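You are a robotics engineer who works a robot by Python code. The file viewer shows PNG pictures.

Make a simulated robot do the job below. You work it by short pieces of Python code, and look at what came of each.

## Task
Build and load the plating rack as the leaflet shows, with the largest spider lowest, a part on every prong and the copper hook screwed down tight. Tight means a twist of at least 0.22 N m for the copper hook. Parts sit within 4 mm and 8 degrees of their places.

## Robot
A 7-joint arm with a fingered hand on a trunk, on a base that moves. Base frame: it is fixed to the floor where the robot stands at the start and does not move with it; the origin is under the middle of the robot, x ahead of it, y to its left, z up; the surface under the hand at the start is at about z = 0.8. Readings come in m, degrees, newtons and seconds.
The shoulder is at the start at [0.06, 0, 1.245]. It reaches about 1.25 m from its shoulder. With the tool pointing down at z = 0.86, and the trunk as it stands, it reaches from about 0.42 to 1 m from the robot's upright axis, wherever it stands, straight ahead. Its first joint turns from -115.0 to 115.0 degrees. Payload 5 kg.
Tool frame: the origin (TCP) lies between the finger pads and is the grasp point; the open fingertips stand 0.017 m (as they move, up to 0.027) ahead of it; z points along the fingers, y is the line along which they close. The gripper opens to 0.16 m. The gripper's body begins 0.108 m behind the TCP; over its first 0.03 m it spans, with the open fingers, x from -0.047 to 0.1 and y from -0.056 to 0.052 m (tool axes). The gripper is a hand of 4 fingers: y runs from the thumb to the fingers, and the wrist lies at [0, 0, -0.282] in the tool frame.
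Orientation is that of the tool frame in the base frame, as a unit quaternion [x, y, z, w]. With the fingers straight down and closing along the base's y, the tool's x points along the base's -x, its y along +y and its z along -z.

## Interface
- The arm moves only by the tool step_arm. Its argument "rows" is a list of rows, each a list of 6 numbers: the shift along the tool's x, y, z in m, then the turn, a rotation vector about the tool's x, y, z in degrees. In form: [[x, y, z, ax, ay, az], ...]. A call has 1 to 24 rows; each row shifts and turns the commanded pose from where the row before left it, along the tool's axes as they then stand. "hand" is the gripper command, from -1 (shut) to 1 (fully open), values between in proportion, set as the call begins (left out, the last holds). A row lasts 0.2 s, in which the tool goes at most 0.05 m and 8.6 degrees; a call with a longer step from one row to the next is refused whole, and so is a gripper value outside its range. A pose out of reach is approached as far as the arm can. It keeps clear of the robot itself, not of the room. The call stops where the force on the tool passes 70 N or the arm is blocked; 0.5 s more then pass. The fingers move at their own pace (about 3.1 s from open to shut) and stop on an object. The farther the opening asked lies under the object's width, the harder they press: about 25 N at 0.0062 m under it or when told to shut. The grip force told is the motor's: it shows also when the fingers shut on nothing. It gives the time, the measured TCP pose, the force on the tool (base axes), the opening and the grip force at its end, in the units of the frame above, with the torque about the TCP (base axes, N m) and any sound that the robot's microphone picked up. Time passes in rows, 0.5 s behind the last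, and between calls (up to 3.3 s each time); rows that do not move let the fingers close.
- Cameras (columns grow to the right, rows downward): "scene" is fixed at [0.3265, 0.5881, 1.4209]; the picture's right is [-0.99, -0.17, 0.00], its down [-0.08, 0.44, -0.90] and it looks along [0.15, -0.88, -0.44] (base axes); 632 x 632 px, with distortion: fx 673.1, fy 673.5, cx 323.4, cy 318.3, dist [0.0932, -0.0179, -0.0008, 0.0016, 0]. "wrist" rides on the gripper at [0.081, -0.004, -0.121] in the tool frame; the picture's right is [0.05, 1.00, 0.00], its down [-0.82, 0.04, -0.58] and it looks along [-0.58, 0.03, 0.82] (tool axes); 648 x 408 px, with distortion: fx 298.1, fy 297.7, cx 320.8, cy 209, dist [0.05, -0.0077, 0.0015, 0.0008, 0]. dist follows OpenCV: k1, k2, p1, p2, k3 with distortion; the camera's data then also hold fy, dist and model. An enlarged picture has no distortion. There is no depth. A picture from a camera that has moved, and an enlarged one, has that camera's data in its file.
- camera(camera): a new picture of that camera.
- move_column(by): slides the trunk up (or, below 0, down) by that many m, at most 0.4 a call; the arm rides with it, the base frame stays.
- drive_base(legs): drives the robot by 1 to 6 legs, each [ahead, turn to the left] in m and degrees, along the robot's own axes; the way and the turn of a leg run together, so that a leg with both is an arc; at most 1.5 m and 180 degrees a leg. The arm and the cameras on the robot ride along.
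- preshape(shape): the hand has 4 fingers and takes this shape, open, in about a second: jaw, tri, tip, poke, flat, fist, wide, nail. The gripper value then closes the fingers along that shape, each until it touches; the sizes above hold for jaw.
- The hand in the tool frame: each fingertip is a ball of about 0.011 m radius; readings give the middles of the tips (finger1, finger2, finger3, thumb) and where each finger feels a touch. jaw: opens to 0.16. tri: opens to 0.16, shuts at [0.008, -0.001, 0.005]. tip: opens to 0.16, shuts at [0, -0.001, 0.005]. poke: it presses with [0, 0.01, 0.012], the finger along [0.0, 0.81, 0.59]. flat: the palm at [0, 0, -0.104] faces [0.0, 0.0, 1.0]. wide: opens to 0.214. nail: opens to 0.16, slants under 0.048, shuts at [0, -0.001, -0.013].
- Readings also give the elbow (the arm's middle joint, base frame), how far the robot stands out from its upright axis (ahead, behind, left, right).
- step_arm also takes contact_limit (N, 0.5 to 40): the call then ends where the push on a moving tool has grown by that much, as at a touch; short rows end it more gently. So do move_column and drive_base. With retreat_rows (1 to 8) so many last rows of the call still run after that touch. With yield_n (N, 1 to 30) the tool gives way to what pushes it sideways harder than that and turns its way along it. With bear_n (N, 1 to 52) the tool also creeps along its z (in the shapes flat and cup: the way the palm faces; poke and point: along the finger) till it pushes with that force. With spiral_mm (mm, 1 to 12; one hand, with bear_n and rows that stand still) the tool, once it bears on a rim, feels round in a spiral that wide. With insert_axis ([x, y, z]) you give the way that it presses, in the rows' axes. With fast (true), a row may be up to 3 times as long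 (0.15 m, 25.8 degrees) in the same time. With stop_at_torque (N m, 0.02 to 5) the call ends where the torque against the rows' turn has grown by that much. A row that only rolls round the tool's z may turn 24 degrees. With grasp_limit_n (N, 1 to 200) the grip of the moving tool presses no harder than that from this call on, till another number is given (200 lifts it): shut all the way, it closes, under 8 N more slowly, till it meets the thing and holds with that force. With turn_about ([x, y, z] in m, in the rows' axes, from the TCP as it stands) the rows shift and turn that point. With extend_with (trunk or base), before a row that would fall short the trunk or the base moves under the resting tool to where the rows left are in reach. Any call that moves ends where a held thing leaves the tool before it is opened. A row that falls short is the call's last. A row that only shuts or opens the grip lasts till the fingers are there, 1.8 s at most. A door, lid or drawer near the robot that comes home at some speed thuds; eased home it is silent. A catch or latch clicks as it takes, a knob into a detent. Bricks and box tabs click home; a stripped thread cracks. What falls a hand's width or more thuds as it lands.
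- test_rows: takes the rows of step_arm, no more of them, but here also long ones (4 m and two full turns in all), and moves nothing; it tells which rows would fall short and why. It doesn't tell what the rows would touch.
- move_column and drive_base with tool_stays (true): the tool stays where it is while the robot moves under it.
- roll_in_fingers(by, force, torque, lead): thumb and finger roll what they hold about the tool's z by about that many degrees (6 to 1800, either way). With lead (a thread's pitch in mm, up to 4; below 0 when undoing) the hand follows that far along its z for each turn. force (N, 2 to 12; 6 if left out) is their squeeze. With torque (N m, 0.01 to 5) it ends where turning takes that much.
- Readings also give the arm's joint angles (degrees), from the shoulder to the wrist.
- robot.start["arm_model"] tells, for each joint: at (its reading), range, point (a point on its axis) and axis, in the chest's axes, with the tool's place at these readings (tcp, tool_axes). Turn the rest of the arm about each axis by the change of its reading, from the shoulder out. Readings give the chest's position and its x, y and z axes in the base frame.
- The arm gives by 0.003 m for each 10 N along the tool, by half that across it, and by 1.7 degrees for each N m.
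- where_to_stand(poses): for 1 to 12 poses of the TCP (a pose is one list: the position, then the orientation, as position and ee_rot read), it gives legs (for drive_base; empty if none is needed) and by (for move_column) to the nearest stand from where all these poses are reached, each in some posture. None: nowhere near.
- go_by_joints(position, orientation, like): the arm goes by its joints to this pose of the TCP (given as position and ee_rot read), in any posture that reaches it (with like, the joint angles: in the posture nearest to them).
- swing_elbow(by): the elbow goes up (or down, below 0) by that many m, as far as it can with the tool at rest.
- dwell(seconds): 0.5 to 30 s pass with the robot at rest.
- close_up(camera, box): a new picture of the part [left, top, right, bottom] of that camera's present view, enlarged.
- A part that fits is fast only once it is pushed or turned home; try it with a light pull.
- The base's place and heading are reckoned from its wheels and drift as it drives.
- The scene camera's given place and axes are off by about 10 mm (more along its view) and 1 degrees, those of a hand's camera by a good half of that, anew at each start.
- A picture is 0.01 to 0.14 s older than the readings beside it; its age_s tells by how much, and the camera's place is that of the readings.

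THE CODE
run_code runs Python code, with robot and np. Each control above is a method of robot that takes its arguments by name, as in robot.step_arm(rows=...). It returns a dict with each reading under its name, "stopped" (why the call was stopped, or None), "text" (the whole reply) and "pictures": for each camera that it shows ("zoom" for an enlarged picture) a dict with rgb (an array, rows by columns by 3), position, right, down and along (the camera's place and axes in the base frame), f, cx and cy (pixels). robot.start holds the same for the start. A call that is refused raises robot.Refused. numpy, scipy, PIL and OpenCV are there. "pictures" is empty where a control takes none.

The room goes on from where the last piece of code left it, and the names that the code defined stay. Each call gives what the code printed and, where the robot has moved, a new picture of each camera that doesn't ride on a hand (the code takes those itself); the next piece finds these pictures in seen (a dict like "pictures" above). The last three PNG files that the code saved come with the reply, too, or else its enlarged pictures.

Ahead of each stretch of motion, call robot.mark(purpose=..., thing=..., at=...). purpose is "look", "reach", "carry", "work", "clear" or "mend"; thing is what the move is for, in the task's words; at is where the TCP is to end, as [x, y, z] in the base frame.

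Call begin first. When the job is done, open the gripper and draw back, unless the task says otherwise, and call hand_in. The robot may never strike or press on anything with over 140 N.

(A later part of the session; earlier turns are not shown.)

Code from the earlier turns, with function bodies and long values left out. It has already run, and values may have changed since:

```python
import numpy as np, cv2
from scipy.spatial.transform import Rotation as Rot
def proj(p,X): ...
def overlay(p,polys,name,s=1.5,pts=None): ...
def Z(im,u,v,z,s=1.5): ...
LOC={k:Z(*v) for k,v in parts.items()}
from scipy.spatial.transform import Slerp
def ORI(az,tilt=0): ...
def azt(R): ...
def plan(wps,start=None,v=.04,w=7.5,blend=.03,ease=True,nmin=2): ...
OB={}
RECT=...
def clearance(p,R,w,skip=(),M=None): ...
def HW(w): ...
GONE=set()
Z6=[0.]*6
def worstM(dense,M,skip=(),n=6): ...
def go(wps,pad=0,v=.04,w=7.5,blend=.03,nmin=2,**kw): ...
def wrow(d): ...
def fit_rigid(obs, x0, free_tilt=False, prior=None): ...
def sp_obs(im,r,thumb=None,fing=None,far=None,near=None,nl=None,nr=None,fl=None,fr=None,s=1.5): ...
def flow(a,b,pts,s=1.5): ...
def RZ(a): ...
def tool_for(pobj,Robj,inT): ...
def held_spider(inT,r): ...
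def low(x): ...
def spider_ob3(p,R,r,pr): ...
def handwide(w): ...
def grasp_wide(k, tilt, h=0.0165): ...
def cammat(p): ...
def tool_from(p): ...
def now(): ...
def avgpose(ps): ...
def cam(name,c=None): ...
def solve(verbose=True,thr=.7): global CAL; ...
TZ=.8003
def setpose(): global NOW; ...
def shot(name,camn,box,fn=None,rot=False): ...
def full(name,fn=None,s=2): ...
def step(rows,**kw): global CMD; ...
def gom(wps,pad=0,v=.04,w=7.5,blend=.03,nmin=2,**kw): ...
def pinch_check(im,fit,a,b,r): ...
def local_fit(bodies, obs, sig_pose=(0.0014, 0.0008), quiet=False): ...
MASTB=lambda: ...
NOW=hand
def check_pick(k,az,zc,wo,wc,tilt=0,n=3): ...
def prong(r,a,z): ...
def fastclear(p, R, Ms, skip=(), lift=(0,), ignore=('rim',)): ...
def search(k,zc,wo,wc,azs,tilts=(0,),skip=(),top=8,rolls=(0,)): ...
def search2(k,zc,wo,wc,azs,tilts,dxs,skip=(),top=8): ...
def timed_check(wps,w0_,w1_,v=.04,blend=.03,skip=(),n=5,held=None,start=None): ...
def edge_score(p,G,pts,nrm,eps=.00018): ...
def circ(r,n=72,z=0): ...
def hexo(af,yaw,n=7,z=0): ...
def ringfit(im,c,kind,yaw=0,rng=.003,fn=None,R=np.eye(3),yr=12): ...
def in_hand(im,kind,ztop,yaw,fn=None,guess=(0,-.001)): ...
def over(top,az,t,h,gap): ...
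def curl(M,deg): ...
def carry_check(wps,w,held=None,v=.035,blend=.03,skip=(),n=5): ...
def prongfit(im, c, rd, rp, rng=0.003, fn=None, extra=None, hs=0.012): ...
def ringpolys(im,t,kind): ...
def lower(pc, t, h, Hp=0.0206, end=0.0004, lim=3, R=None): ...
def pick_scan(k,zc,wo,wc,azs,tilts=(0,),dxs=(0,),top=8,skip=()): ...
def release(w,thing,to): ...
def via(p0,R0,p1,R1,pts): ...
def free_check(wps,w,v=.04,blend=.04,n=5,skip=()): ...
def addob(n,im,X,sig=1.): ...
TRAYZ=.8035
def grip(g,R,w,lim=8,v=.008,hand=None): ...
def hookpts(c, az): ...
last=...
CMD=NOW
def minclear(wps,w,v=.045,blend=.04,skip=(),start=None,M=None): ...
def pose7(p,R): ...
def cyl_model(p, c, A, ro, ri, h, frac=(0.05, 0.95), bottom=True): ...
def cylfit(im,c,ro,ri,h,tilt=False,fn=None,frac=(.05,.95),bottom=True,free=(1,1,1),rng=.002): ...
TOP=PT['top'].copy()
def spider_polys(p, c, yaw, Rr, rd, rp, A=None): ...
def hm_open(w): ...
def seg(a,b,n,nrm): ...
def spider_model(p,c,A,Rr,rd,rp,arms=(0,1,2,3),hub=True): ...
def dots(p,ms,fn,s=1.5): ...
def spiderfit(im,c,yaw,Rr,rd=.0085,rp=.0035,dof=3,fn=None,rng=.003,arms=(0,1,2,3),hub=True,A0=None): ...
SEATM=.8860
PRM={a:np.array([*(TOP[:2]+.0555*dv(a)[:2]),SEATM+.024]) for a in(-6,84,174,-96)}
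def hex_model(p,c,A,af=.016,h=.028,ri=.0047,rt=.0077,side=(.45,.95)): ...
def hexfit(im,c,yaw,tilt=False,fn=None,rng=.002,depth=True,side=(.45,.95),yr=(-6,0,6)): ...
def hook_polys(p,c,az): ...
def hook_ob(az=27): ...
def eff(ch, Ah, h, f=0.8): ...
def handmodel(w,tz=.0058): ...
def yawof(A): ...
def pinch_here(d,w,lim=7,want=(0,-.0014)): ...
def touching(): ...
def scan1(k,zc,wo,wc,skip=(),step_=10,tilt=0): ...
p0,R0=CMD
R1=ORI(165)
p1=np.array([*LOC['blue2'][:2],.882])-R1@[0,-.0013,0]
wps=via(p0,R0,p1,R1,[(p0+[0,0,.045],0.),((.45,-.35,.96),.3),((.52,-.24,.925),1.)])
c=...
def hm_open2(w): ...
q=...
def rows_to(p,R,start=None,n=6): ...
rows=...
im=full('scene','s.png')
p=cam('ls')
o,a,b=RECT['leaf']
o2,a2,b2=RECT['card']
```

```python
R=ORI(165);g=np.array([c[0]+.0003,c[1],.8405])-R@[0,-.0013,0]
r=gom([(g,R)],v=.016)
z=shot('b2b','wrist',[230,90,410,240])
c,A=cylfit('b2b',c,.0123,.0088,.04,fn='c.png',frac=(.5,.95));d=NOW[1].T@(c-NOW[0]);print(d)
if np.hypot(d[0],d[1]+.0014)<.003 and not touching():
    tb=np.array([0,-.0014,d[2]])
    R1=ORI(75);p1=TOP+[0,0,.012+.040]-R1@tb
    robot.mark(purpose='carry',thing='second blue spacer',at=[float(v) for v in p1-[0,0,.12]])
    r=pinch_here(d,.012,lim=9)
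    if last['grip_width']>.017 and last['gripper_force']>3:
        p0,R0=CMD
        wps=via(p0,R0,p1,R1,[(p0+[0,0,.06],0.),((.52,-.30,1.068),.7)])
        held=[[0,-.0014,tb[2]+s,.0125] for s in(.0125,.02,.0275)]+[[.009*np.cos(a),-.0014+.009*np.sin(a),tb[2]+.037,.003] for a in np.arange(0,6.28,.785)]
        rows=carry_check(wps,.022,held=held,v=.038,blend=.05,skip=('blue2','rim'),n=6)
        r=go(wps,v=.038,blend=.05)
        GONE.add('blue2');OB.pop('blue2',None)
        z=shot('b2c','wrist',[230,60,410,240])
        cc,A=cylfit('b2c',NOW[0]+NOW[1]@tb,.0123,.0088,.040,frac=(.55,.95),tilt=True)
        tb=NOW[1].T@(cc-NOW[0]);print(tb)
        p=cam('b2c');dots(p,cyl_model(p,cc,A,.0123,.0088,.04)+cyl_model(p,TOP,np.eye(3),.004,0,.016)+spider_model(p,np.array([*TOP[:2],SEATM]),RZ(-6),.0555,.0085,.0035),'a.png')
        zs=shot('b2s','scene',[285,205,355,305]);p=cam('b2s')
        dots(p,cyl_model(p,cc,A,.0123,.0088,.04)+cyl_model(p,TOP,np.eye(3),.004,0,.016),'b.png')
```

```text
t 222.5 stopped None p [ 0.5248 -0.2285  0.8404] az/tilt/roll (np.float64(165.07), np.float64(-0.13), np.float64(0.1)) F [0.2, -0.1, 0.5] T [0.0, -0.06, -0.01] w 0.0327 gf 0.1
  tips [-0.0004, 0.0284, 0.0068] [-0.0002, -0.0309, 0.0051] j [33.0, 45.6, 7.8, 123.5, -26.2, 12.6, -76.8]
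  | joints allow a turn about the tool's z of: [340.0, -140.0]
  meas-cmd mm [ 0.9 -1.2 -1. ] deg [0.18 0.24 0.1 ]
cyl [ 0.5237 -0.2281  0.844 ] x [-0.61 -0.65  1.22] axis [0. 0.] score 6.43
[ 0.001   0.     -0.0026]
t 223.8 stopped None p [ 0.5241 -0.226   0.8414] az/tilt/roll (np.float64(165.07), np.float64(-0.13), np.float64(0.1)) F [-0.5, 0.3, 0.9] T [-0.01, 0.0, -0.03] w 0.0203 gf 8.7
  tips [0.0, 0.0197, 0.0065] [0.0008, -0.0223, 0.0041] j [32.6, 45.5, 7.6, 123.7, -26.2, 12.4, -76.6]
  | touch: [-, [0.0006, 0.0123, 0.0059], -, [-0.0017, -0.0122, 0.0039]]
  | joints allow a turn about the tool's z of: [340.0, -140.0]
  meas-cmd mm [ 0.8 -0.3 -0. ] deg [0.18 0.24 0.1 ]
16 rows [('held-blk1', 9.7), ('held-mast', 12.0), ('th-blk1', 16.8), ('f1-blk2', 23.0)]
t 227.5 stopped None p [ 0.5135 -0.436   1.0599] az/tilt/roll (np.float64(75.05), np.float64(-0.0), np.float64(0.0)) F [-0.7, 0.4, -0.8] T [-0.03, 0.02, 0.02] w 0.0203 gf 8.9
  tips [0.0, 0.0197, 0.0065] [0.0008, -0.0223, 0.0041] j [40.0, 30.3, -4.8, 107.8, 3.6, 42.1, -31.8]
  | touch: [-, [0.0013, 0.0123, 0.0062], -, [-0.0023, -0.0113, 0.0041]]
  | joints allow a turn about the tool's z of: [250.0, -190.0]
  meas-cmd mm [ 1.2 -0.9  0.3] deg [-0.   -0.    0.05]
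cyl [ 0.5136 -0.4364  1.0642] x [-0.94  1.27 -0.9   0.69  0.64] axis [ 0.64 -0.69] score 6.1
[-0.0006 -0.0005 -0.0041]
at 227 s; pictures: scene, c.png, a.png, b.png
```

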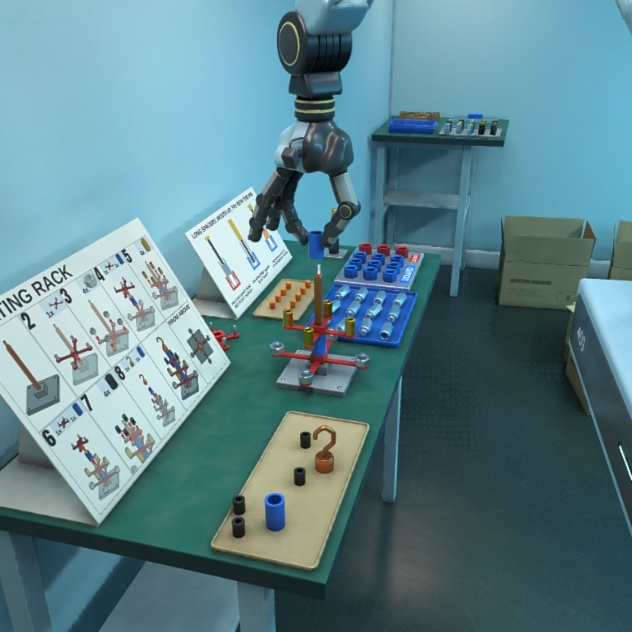

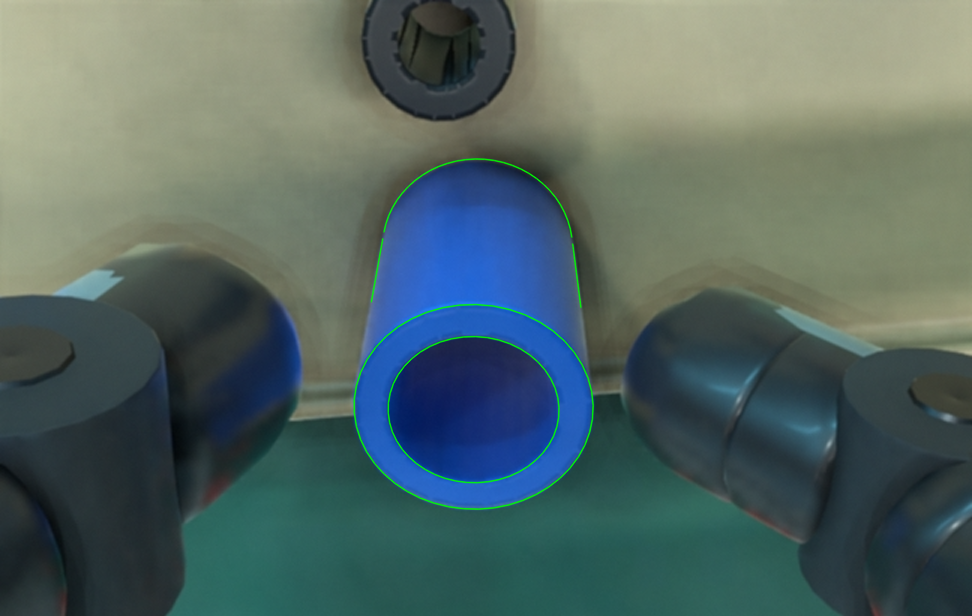

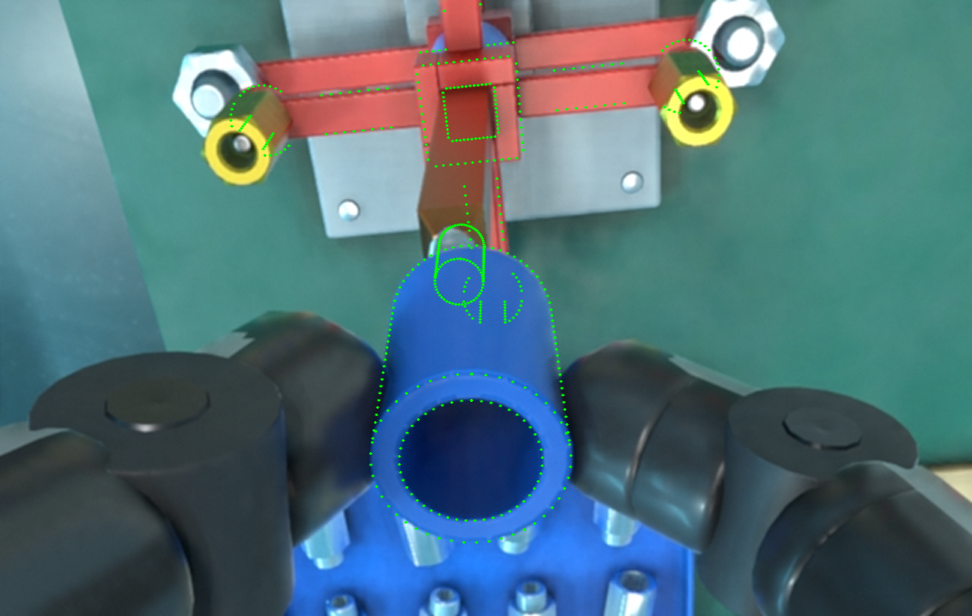

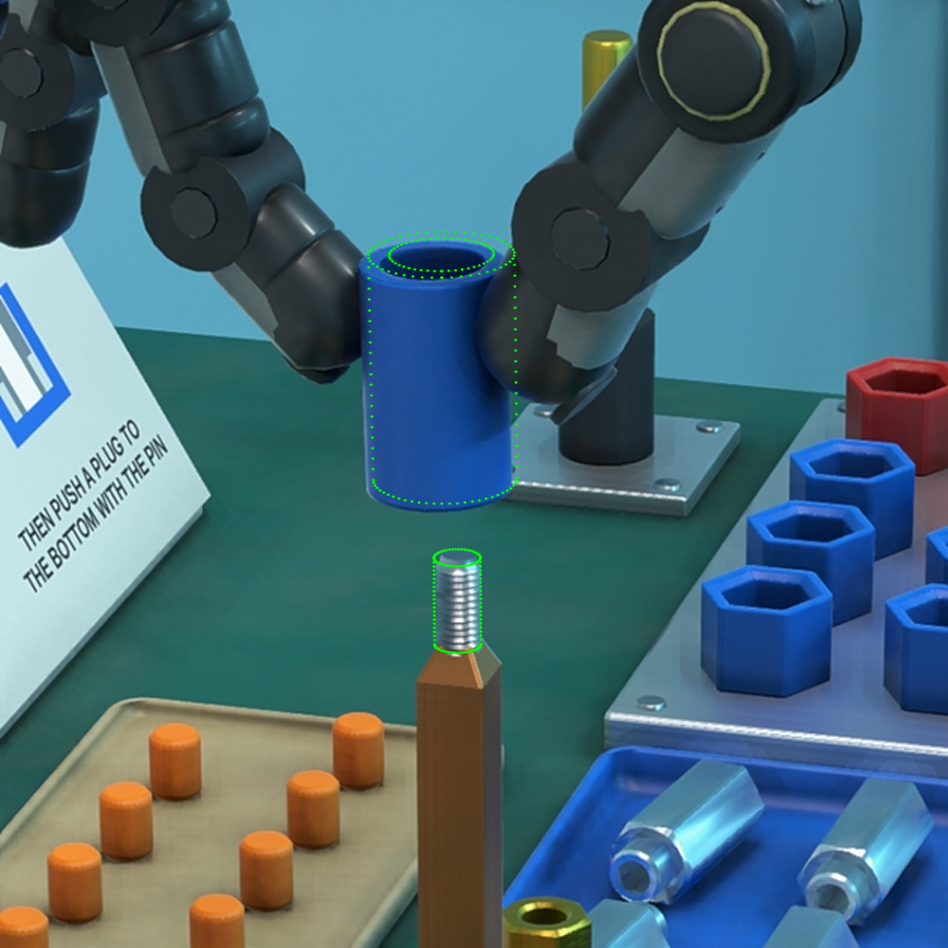

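```python
rows=[wrow([-.0024,.001,-.003]),wrow([-.001,.0005,-.004])]+[wrow([0,0,-.005])]*8+[Z6,Z6]
r=step(rows,contact_limit=4)
F=np.array(last.get('mean_force',last['contact_force']))
z=shot('b2d','wrist',[230,60,410,240])
cc,A=cylfit('b2d',NOW[0]+NOW[1]@tb,.0123,.0088,.040,frac=(.55,.95),tilt=True,fn='a.png');print(NOW[1].T@(cc-NOW[0]),F,last.keys())
if not last['stopped'] and np.linalg.norm(F)<3:
    h=NOW[0][2]+.003-.9422;print(h)
    r=step([wrow([F[0]*.0002,F[1]*.0002,-.006])]+[wrow([0,0,-(h-.016-.012)/4])]*4+[wrow([0,0,-.006])])
    if np.linalg.norm(last['contact_force'])<5:
        r=step([wrow([0,0,-d]) for d in(.005,.004,.004,.003,.002,.0015)]+[Z6,Z6],contact_limit=3)
    z=shot('b2e','wrist',[200,40,440,240])
    cc,A=cylfit('b2e',NOW[0]+NOW[1]@tb,.0123,.0088,.040,frac=(.55,.95),tilt=True,fn='a.png');print(NOW[1].T@(cc-NOW[0]))
    zs=shot('b2t','scene',[260,245,380,385],'b.png')
```

```text
t 230.0 stopped None p [ 0.508  -0.4351  1.013 ] az/tilt/roll (np.float64(75.14), np.float64(0.16), np.float64(0.02)) F [1.0, -0.1, -0.4] T [-0.02, -0.02, 0.02] w 0.0203 gf 8.6
  tips [0.0, 0.0197, 0.0065] [0.0008, -0.0223, 0.0041] j [40.6, 33.8, -4.4, 109.4, 4.0, 36.9, -32.5]
  | mean force: [0.28, -0.63, -0.39]
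  | touch: [-, [0.0012, 0.0124, 0.0059], -, [-0.0019, -0.0123, 0.0039]]
  | joints allow a turn about the tool's z of: [250.0, -190.0]
  meas-cmd mm [-0.9 -1.5  0.4] deg [-0.16  0.02  0.14]
cyl [ 0.5079 -0.4348  1.018 ] x [-0.04 -0.12 -1.35  0.76  0.36] axis [ 0.36 -0.76] score 5.98
[ 0.0002 -0.0004 -0.0051] [ 1.  -0.1 -0.4] dict_keys(['stopped', 'text', 'time', 'position', 'ee_rot', 'contact_force', 'mean force', 'wrist_torque', 'grip_width', 'gripper_force', 'shape', 'fingertips', 'touch', 'joint angles', 'elbow', "joints allow a turn about the tool's z of", 'trunk travel left (down, up)', 'robot x, y, heading', 'stands out', 'chest position', 'chest axes', 'pictures'])
0.07368429290269984
t 231.6 stopped None p [ 0.5096 -0.4336  0.9541] az/tilt/roll (np.float64(75.14), np.float64(0.16), np.float64(0.02)) F [-0.4, 2.5, 0.4] T [0.03, 0.0, 0.01] w 0.0203 gf 9.1
  tips [0.0, 0.0197, 0.0065] [0.0008, -0.0223, 0.0041] j [41.0, 39.0, -3.8, 109.6, 4.5, 31.5, -33.0]
  | touch: [-, [0.001, 0.0123, 0.0062], -, [-0.0002, -0.0121, 0.0037]]
  | joints allow a turn about the tool's z of: [250.0, -190.0]
  meas-cmd mm [ 0.5 -0.  -0.9] deg [-0.16  0.02  0.14]
t 233.7 stopped stopped in row 8: the force on the tool changed by as much as was asked; the commanded pose now lies on the row's line, as far along as the tool got p [ 0.5093 -0.4358  0.9377] az/tilt/roll (np.float64(75.14), np.float64(0.16), np.float64(0.02)) F [0.4, 1.9, 1.7] T [0.01, -0.02, 0.0] w 0.0206 gf 8.7
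  tips [0.0, 0.0197, 0.0065] [0.0008, -0.0223, 0.0041] j [41.2, 40.5, -3.6, 109.6, 4.6, 29.9, -33.0]
  | mean force: [-0.13, 2.0, 4.54]
  | touch: [-, [0.0015, 0.0114, 0.0058], -, [-0.0009, -0.0121, 0.0038]]
  | joints allow a turn about the tool's z of: [250.0, -190.0]
  | stopped in row 8: the force on the tool changed by as much as was asked; the commanded pose now lies on the row's line, as far along as the tool got
cyl [ 0.5079 -0.4347  0.9438] x [ 0.28  0.06 -2.27 -0.01 -0.48] axis [-0.48  0.01] score 5.32
[ 0.0006 -0.0008 -0.006 ]
at 234 s; pictures: scene, a.png, b.png
```

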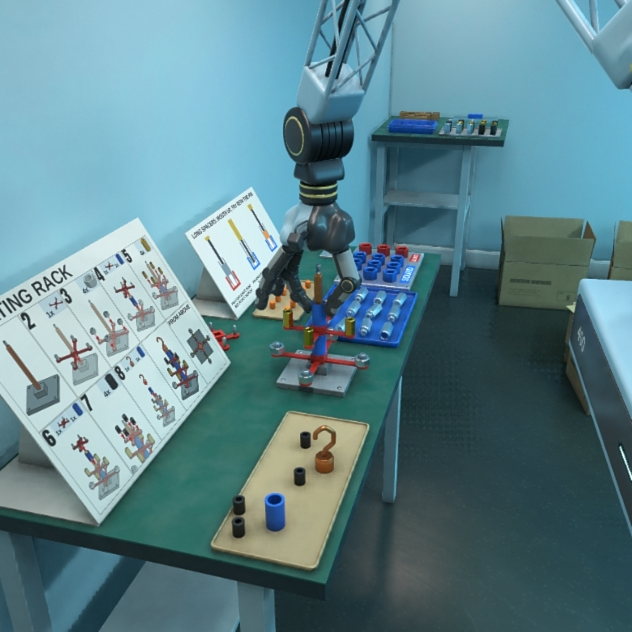

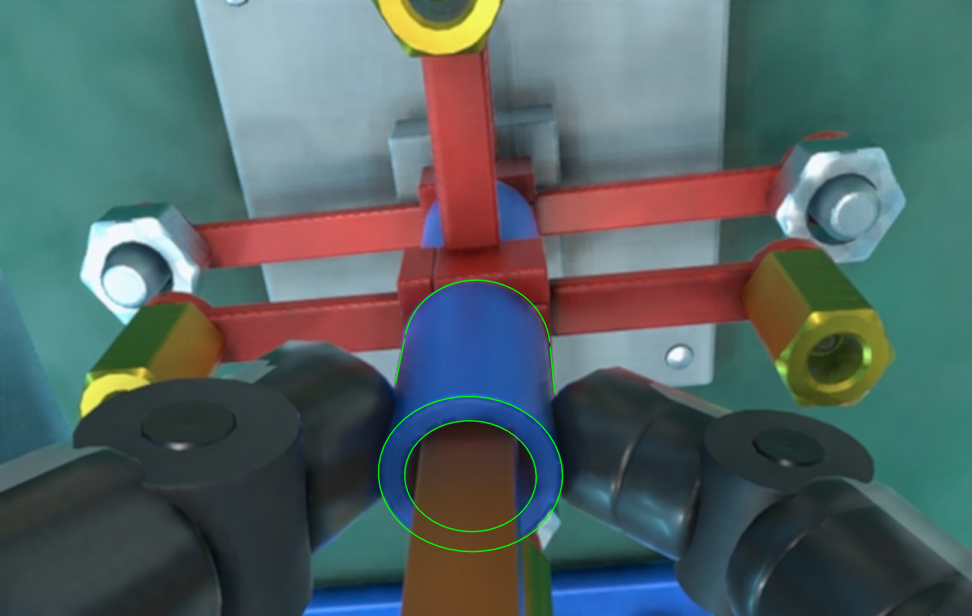

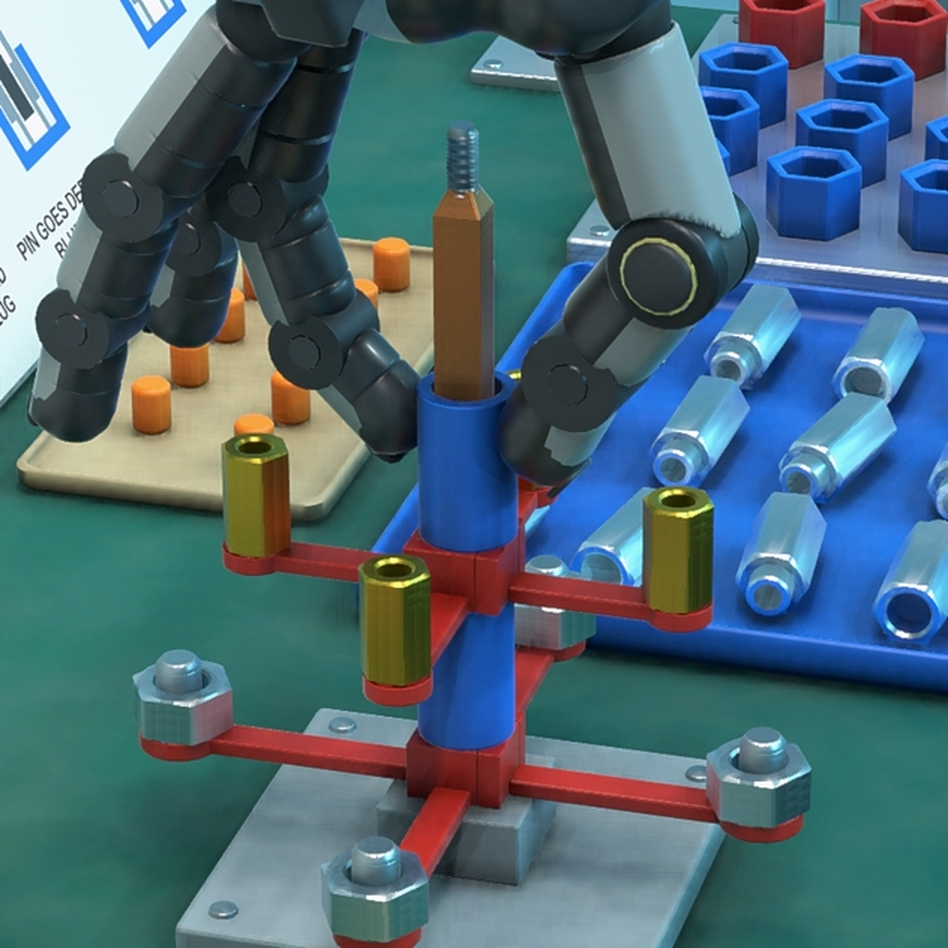

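```python
OB['sp2']=[(TOP[0],TOP[1],.0123,.902,.9422)]
pl=[Z('r1t',u,v,.8175) for u,v in((152,285),(189,240),(226,197),(261,155),(254,322),(291,277),(326,232),(359,188),(391,148))]
print(np.round(pl,3));print([np.round(Z('r1t',u,v,.806),3) for u,v in((20,365),(318,408))])
OB['plugs']=[(q[0],q[1],.006,.8,.819) for q in pl]
a,b=Z('r1t',20,365,.806),Z('r1t',318,408,.806);OB['plugs']+=[(*(a+(b-a)*t)[:2],.002,.8,.806) for t in np.linspace(0,1,25)]
p0,R0=CMD
Rs=ORI(-50.5);gs_=np.array([*LOC['S'][:2],.8222])-Rs@[0,-.001,0];p1=gs_+[0,0,.045]
print([q for q in worstM(([gs_],[Rs]),curl(hm_open2(.078),15),('S',),6)],[q for q in worstM(([gs_],[Rs]),hm_open2(.09),('S',),6)])
wps=[(p0+[0,0,.10],R0),(np.array([.575,-.50,1.045]),ORI(20)),(np.array([.655,-.555,.96]),ORI(-42)),(np.array([.695,-.545,.875]),Rs),(p1,Rs)]
def open_check(wps,w0,w1,v=.045,blend=.04,skip=(),n=8,start=None):
    s=CMD if start is None else start
    rows,poses,_=plan(wps,start=s,v=v,blend=blend);best={};ps=[s]+poses
    for i in range(len(ps)-1):
        sl=Slerp([0,1],Rot.from_matrix([ps[i][1],ps[i+1][1]]))
        for f in(0,.33,.66,1):
            tt=(i+f)*.2;w=w0+np.clip(w1-w0,-.045*tt,.06*tt)
            for k,d in clearance(ps[i][0]+(ps[i+1][0]-ps[i][0])*f,sl([f]).as_matrix()[0],w,skip,hm_open2(w) if w>.04 else handmodel(w)).items(): best[k]=min(best.get(k,9),d)
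    print(len(rows),[(k[0]+'-'+k[1],round(float(d)*1000,1)) for k,d in sorted(best.items(),key=lambda x:x[1])[:n]]);return rows
rows=open_check(wps,.034,.09,blend=[.03,.05,.05,.02])
print(robot.test_rows(rows=rows[:24])['text'])
```

```text
[[ 0.655 -0.681  0.818]
 [ 0.652 -0.716  0.818]
 [ 0.648 -0.751  0.818]
 [ 0.644 -0.787  0.818]
 [ 0.618 -0.66   0.818]
 [ 0.614 -0.694  0.818]
 [ 0.61  -0.73   0.818]
 [ 0.607 -0.766  0.818]
 [ 0.603 -0.8    0.818]]
[array([ 0.688, -0.642,  0.806]), array([ 0.591, -0.628,  0.806])]
[('f2-table', 3.2), ('th-table', 3.2), ('f1-table', 4.6), ('f3-table', 4.6), ('palm-leaf', 6.8), ('f1-plugs', 14.3)] [('f2-table', 3.2), ('th-table', 3.2), ('palm-leaf', 6.8), ('th-leaffoot', 18.1), ('f1-plugs', 19.6), ('cam-card', 23.7)]
23 [('f2-sp2', 2.6), ('th-sp2', 6.9), ('f2-mast', 7.4), ('th-b174', 8.1), ('th-mast', 11.7), ('f2-b-6', 14.1), ('th-leaf', 17.0), ('th-Mr', 17.3)]
every row is in reach
fingertips at the last pose, as now bent (base frame): [[0.672, -0.608, 0.862], [0.711, -0.538, 0.861], [0.633, -0.563, 0.863], [0.743, -0.511, 0.863]]
at 234 s; pictures: scene
```

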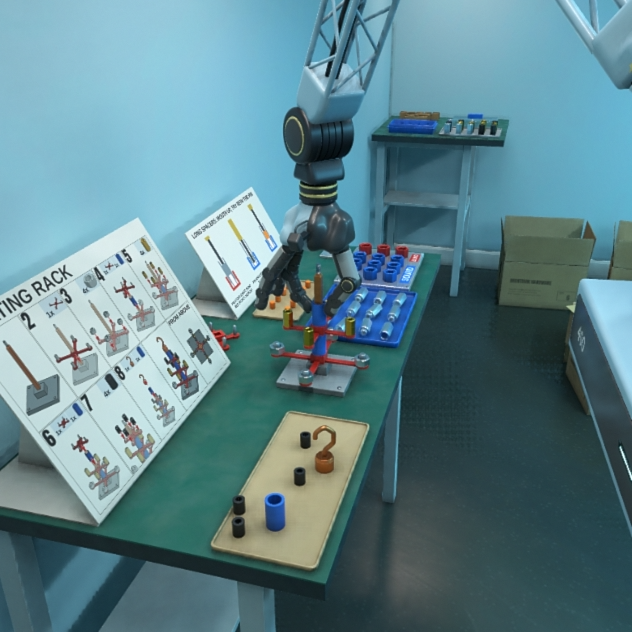

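```python
release(.033,'second blue spacer',NOW[0]+[0,0,.10])
robot.mark(purpose='reach',thing='small spider',at=[float(v) for v in gs_])
r=step(rows,hand=HW(.089))
z=shot('s1','wrist',[200,20,440,240])
cs,As=spiderfit('s1',[*LOC['S'][:2],TZ],-50.5,.036,rd=.0083,rp=.0033,fn='a.png',dof=4);print(NOW[1].T@(cs-NOW[0]),last['fingertips'])
im=full('wrist','w.png')
zs=shot('s1s','scene',[140,200,300,380],'s.png')
```

```text
t 235.4 stopped None p [ 0.5093 -0.4359  0.9372] az/tilt/roll (np.float64(75.14), np.float64(0.16), np.float64(0.02)) F [0.5, 0.0, -0.5] T [0.01, -0.04, -0.02] w 0.0335 gf 0.0
  tips [0.0002, 0.0274, 0.0061] [0.0007, -0.0291, 0.0034] j [41.1, 40.6, -3.6, 109.6, 4.6, 29.9, -33.0]
  | mean force: [-0.02, 0.29, 0.58]
  | joints allow a turn about the tool's z of: [250.0, -190.0]
  meas-cmd mm [ 0.8 -0.5 -0.6] deg [-0.07  0.02  0.01]
t 240.5 stopped None p [ 0.7265 -0.5261  0.8664] az/tilt/roll (np.float64(-50.41), np.float64(0.05), np.float64(0.15)) F [1.1, 0.2, 0.3] T [0.02, 0.0, -0.01] w 0.0887 gf 0.1
  tips [-0.0001, 0.0552, 0.006] [0.0002, -0.0565, 0.0044] j [23.2, 68.9, -29.6, 65.3, 34.5, 54.1, 83.7]
  | joints allow a turn about the tool's z of: [100.0, -300.0]
  meas-cmd mm [ 1.  -0.8 -0.8] deg [-0.05  0.15  0.09]
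spider [ 0.7262 -0.5261  0.7989] yaw -50.94 lean [0. 0.] score 6.32
[-0.0004  0.0003  0.068 ] [[0.0297, 0.1252, -0.0154], [-0.0001, 0.0552, 0.006], [-0.0296, 0.1245, -0.0157], [0.0002, -0.0565, 0.0044]]
at 240 s; pictures: scene, a.png, w.png, s.png
```

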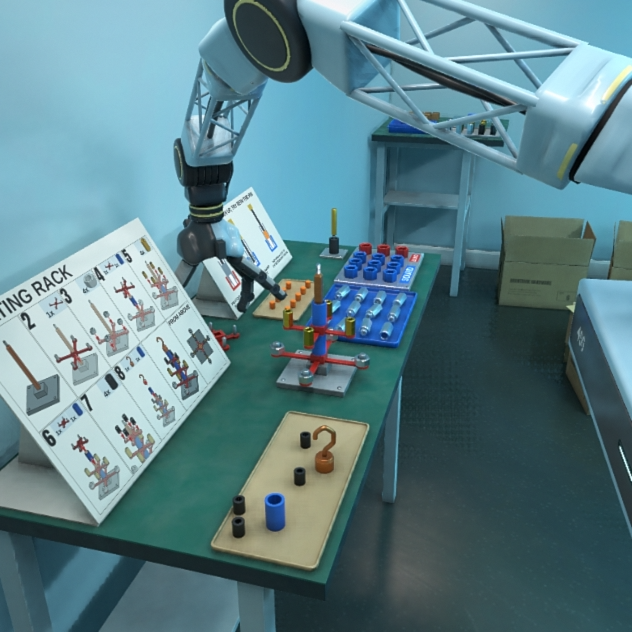

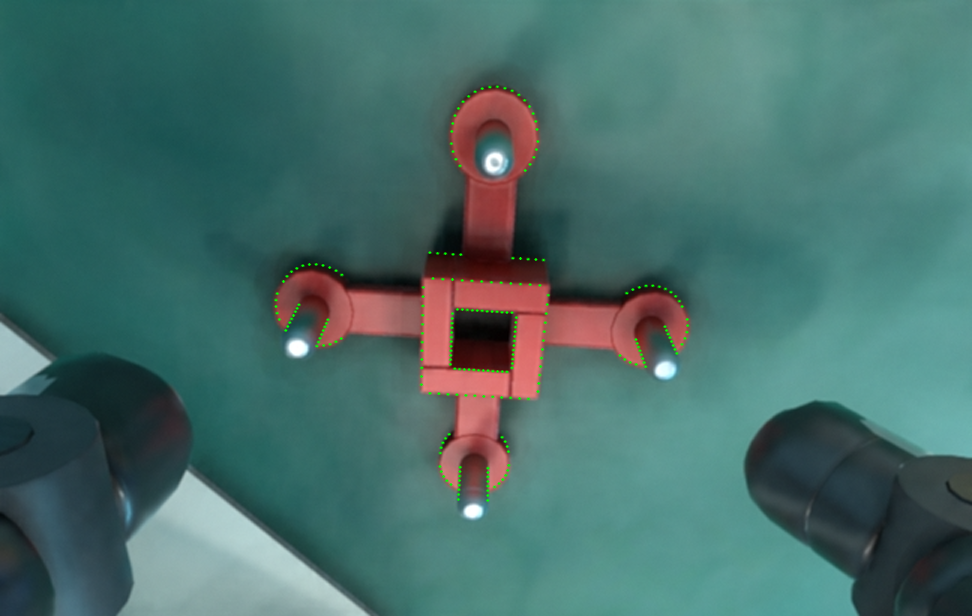

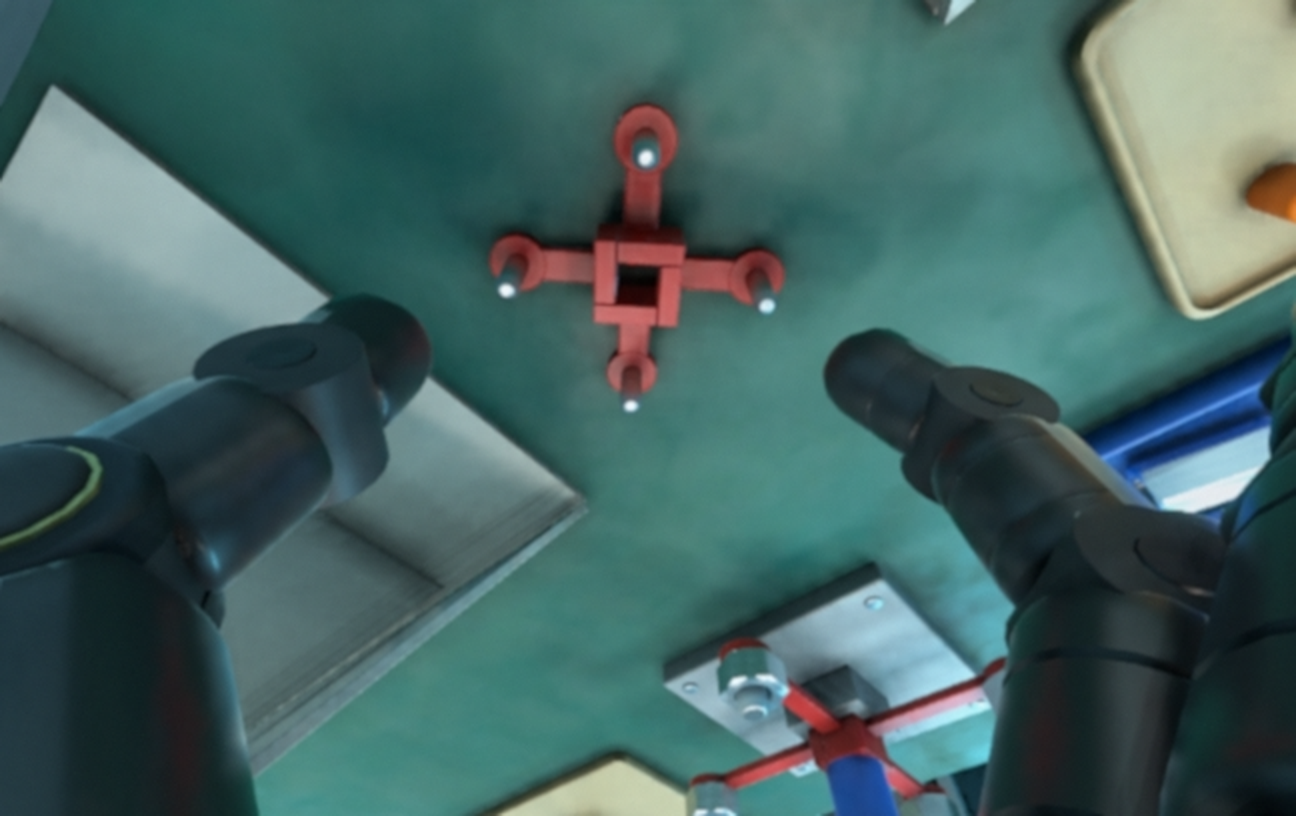

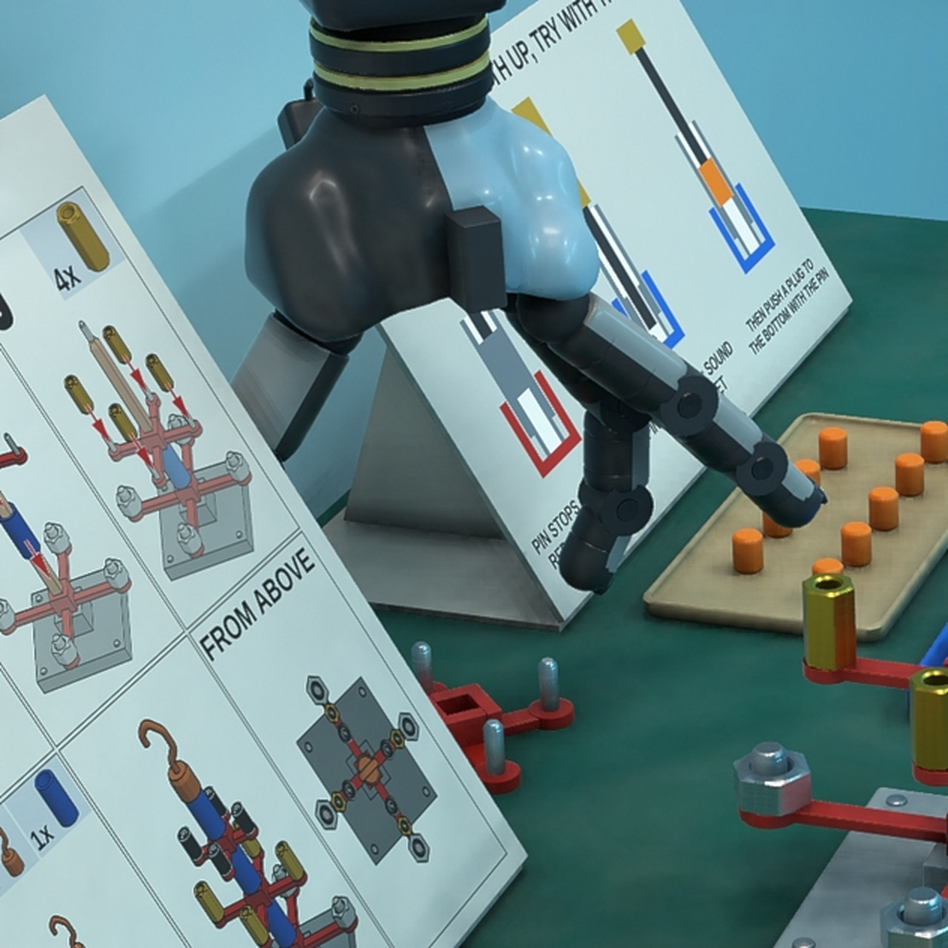

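```python
r=step([[-.0001,.0008,.005,0,0,0.4]]+[[0,0,.005,0,0,0]]*7+[[0,0,.003,0,0,0],[0,0,.0018,0,0,0]],contact_limit=3)
z=shot('s2','wrist',[200,40,440,250])
cs,As=spiderfit('s2',cs,-50.9,.036,rd=.0083,rp=.0033,fn='a.png',dof=4);d=NOW[1].T@(cs-NOW[0]);print(d)
zs=shot('s2s','scene',[140,200,300,380],'s.png')
```

```text
t 242.9 stopped None p [ 0.7245 -0.5245  0.8214] az/tilt/roll (np.float64(-51.08), np.float64(0.05), np.float64(0.15)) F [-0.3, -0.2, 0.3] T [0.01, -0.01, 0.01] w 0.0887 gf 0.1
  tips [-0.0001, 0.0552, 0.006] [0.0002, -0.0565, 0.0044] j [23.9, 72.2, -28.5, 64.2, 35.3, 51.7, 83.9]
  | joints allow a turn about the tool's z of: [100.0, -300.0]
  meas-cmd mm [-0.3  1.3 -1. ] deg [-0.05  0.15 -0.18]
spider [ 0.7272 -0.5258  0.7995] yaw -50.91 lean [0. 0.] score 6.42
[ 0.0016 -0.001   0.0228]
at 243 s; pictures: scene, a.png, s.png
```

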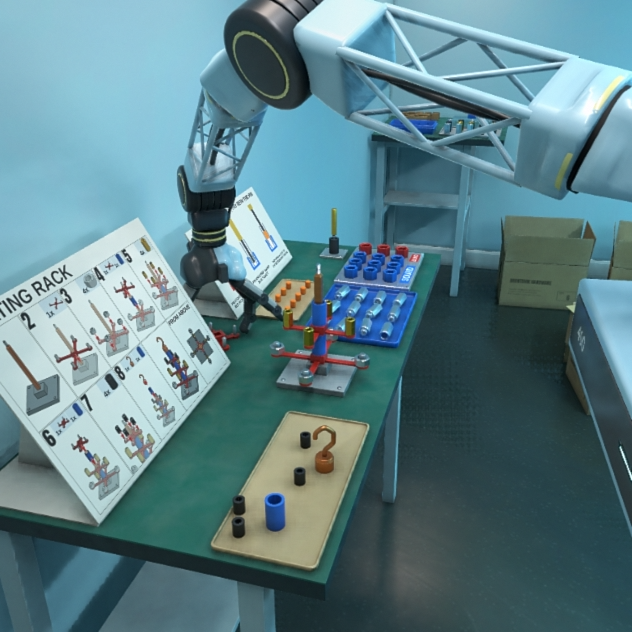

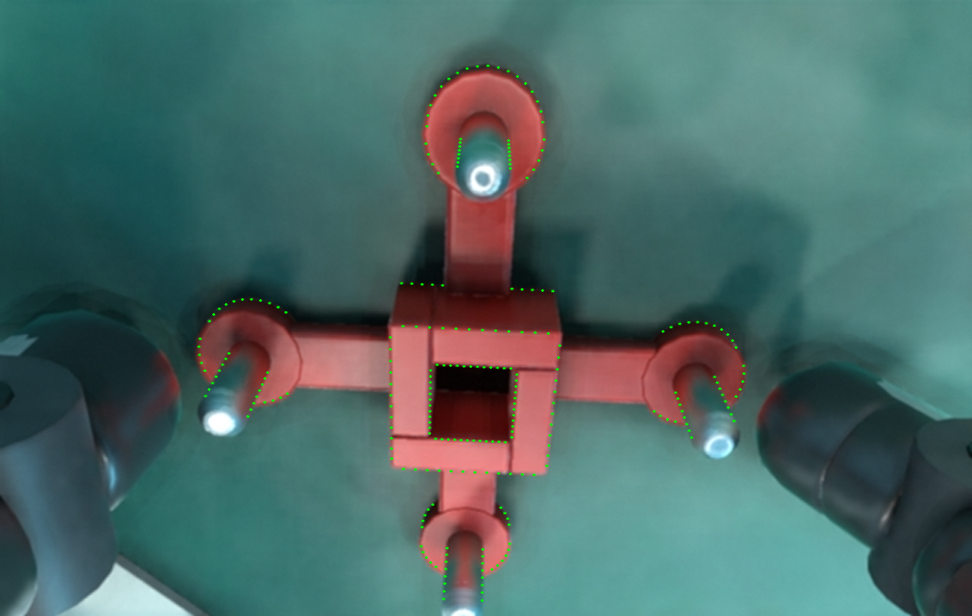

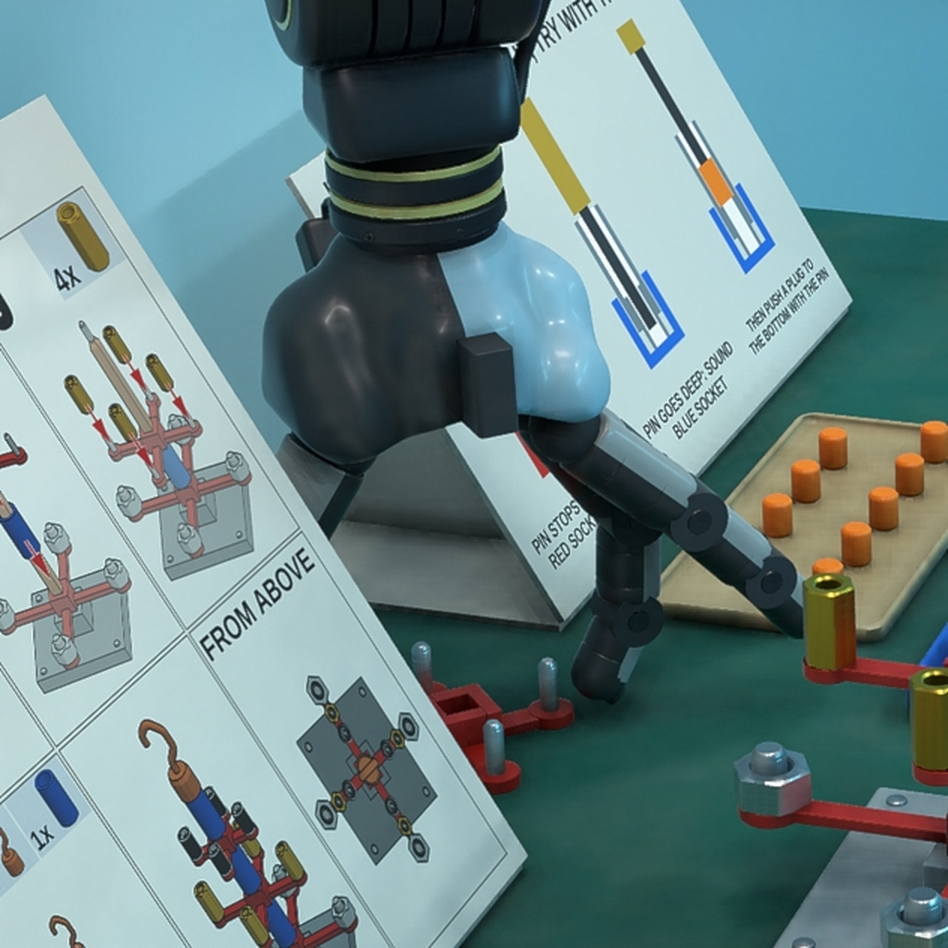

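```python
robot.mark(purpose='carry',thing='small spider',at=[float(TOP[0]),float(TOP[1]),.964])
r=step([[.0012,0,.0004,0,0,0],[.0004,0,.0002,0,0,0],Z6],hand=HW(.062),grasp_limit_n=14)
z=shot('s3','wrist',[200,40,440,250])
cs,As=spiderfit('s3',cs,-50.9,.036,rd=.0083,rp=.0033,fn='a.png',dof=4)
inT=(NOW[1].T@(cs-NOW[0]),NOW[1].T@As);print(inT[0])
p0,R0=CMD
p1,R1=tool_for(TOP+[0,0,.010],RZ(-6),inT);R1=ORI(azt(R1)[0]);p1=TOP+[0,0,.010]-R1@inT[0]-[.001,0,0]
wps=via(p0,R0,p1,R1,[(p0+[0,-.003,.045],0.),((.675,-.54,.93),.1),((.60,-.49,1.05),.65)])
rows,_,d=plan(wps,start=CMD,v=.028,blend=[.02,.04,.04]);M=curl(hm_open2(.078),15);M['held']=held_spider(inT,.036)
q=[q for q in worstM(d,M,('S',),12) if not q[0].endswith('table')][:6];print(len(rows),q)
```

```text
t 243.9 stopped None p [ 0.7266 -0.5268  0.8213] az/tilt/roll (np.float64(-51.08), np.float64(0.05), np.float64(0.15)) F [0.5, 1.0, 0.0] T [0.01, 0.02, 0.01] w 0.0732 gf 13.7
  tips [-0.0008, 0.0475, 0.0066] [0.0002, -0.0503, 0.0049] j [24.0, 72.5, -28.6, 63.6, 35.3, 51.9, 84.1]
  | touch: [-, [-0.0004, 0.0394, 0.0065], -, [-0.0002, -0.0402, 0.0039]]
  | joints allow a turn about the tool's z of: [100.0, -300.0]
  meas-cmd mm [ 0.7  0.2 -0.5] deg [-0.05  0.15 -0.18]
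spider [ 0.7275 -0.5259  0.7983] yaw -50.55 lean [0. 0.] score 6.35
[-0.0009 -0.0014  0.0231]
15 [('palm-leaf', 7.4), ('held-mast', 9.0), ('th-leaf', 10.0), ('f1-plugs', 13.0), ('cam-card', 21.9), ('th-leaffoot', 24.2)]
at 244 s; pictures: scene, a.png
```

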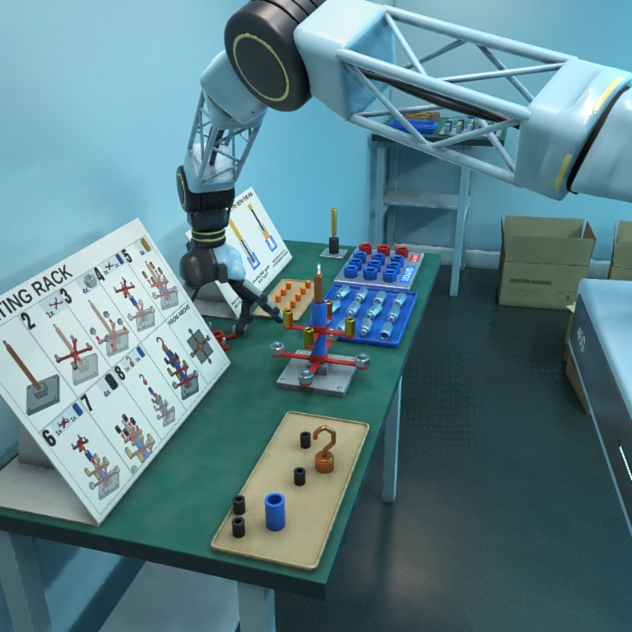

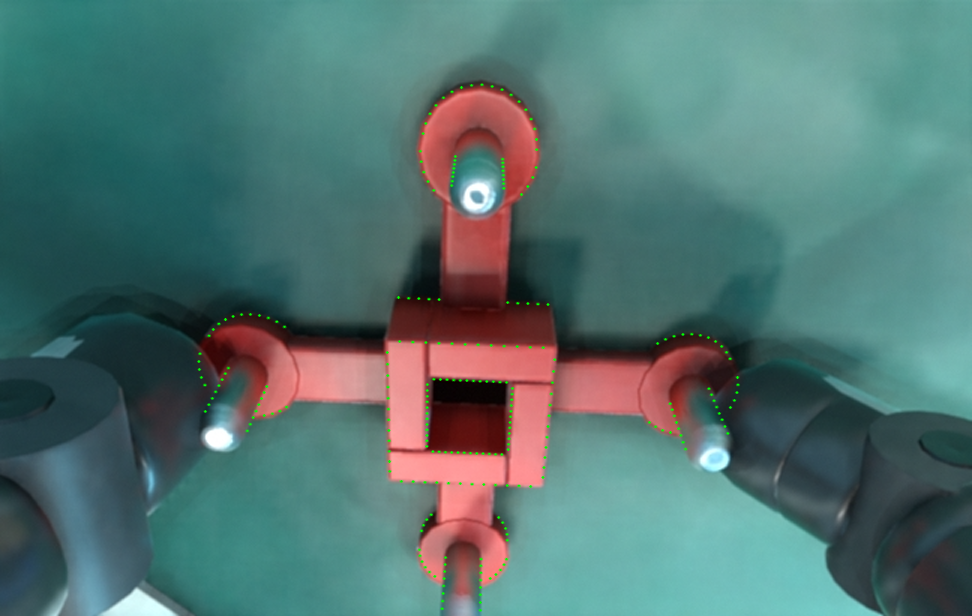

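```python
r=step([wrow([0,0,.003]),wrow([0,0,.007])]+plan(wps,start=(p0+[0,0,.01],R0),v=.028,blend=[.02,.04,.04])[0])
GONE.add('S');OB.pop('S',None)
z=shot('s4','wrist',[200,40,440,250])
cs,As=spiderfit('s4',NOW[0]+NOW[1]@inT[0],-6,.0356,rd=.0083,rp=.0033,fn='a.png',dof=6);print(NOW[1].T@(cs-NOW[0]))
bs=[ringfit('s4',[*PRM[a][:2],.918],'bra',54,rng=.004)[0] for a in(84,-96)];print('rack in wrist',np.mean(bs,0),TOP)
zs=shot('s4s','scene',[275,215,365,295])
cs2,As2=spiderfit('s4s',cs,-6,.0356,rd=.0083,rp=.0033,fn='b.png',arms=(0,2),rng=.003)
```

```text
t 247.8 stopped None p [ 0.5123 -0.4338  1.043 ] az/tilt/roll (np.float64(-6.65), np.float64(0.23), np.float64(0.01)) F [-1.0, 0.6, -1.5] T [-0.04, 0.02, 0.0] w 0.0902 gf 14.4
  tips [-0.0008, 0.0475, 0.0066] [0.0003, -0.0484, 0.004] j [24.1, 33.7, -25.2, 108.4, 20.4, 42.4, 35.7]
  | touch: [-, [0.0015, 0.0393, 0.0061], -, [-0.0016, -0.0396, 0.0036]]
  | joints allow a turn about the tool's z of: [170.0, -280.0]
  meas-cmd mm [ 1.6  2.4 -0.3] deg [ 0.01  0.23 -0.15]
spider [ 0.5122 -0.4325  1.0222] yaw -5.73 lean [ 0.95 -1.11] score 6.03
[-0.0004 -0.0013  0.0214]
ring [ 0.5164 -0.377   0.918 ] shift mm [-0.27  2.54] yaw 60.8 score 6.22
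ring [ 0.5039 -0.4879  0.918 ] shift mm [-1.17  2.  ] yaw 61.0 score 5.48
rack in wrist [ 0.5102 -0.4324  0.918 ] [ 0.5109 -0.4347  1.0103]
spider [ 0.5138 -0.4349  1.0222] yaw -4.23 lean [0. 0.] score 4.04
at 248 s; pictures: scene, a.png, b.png
```

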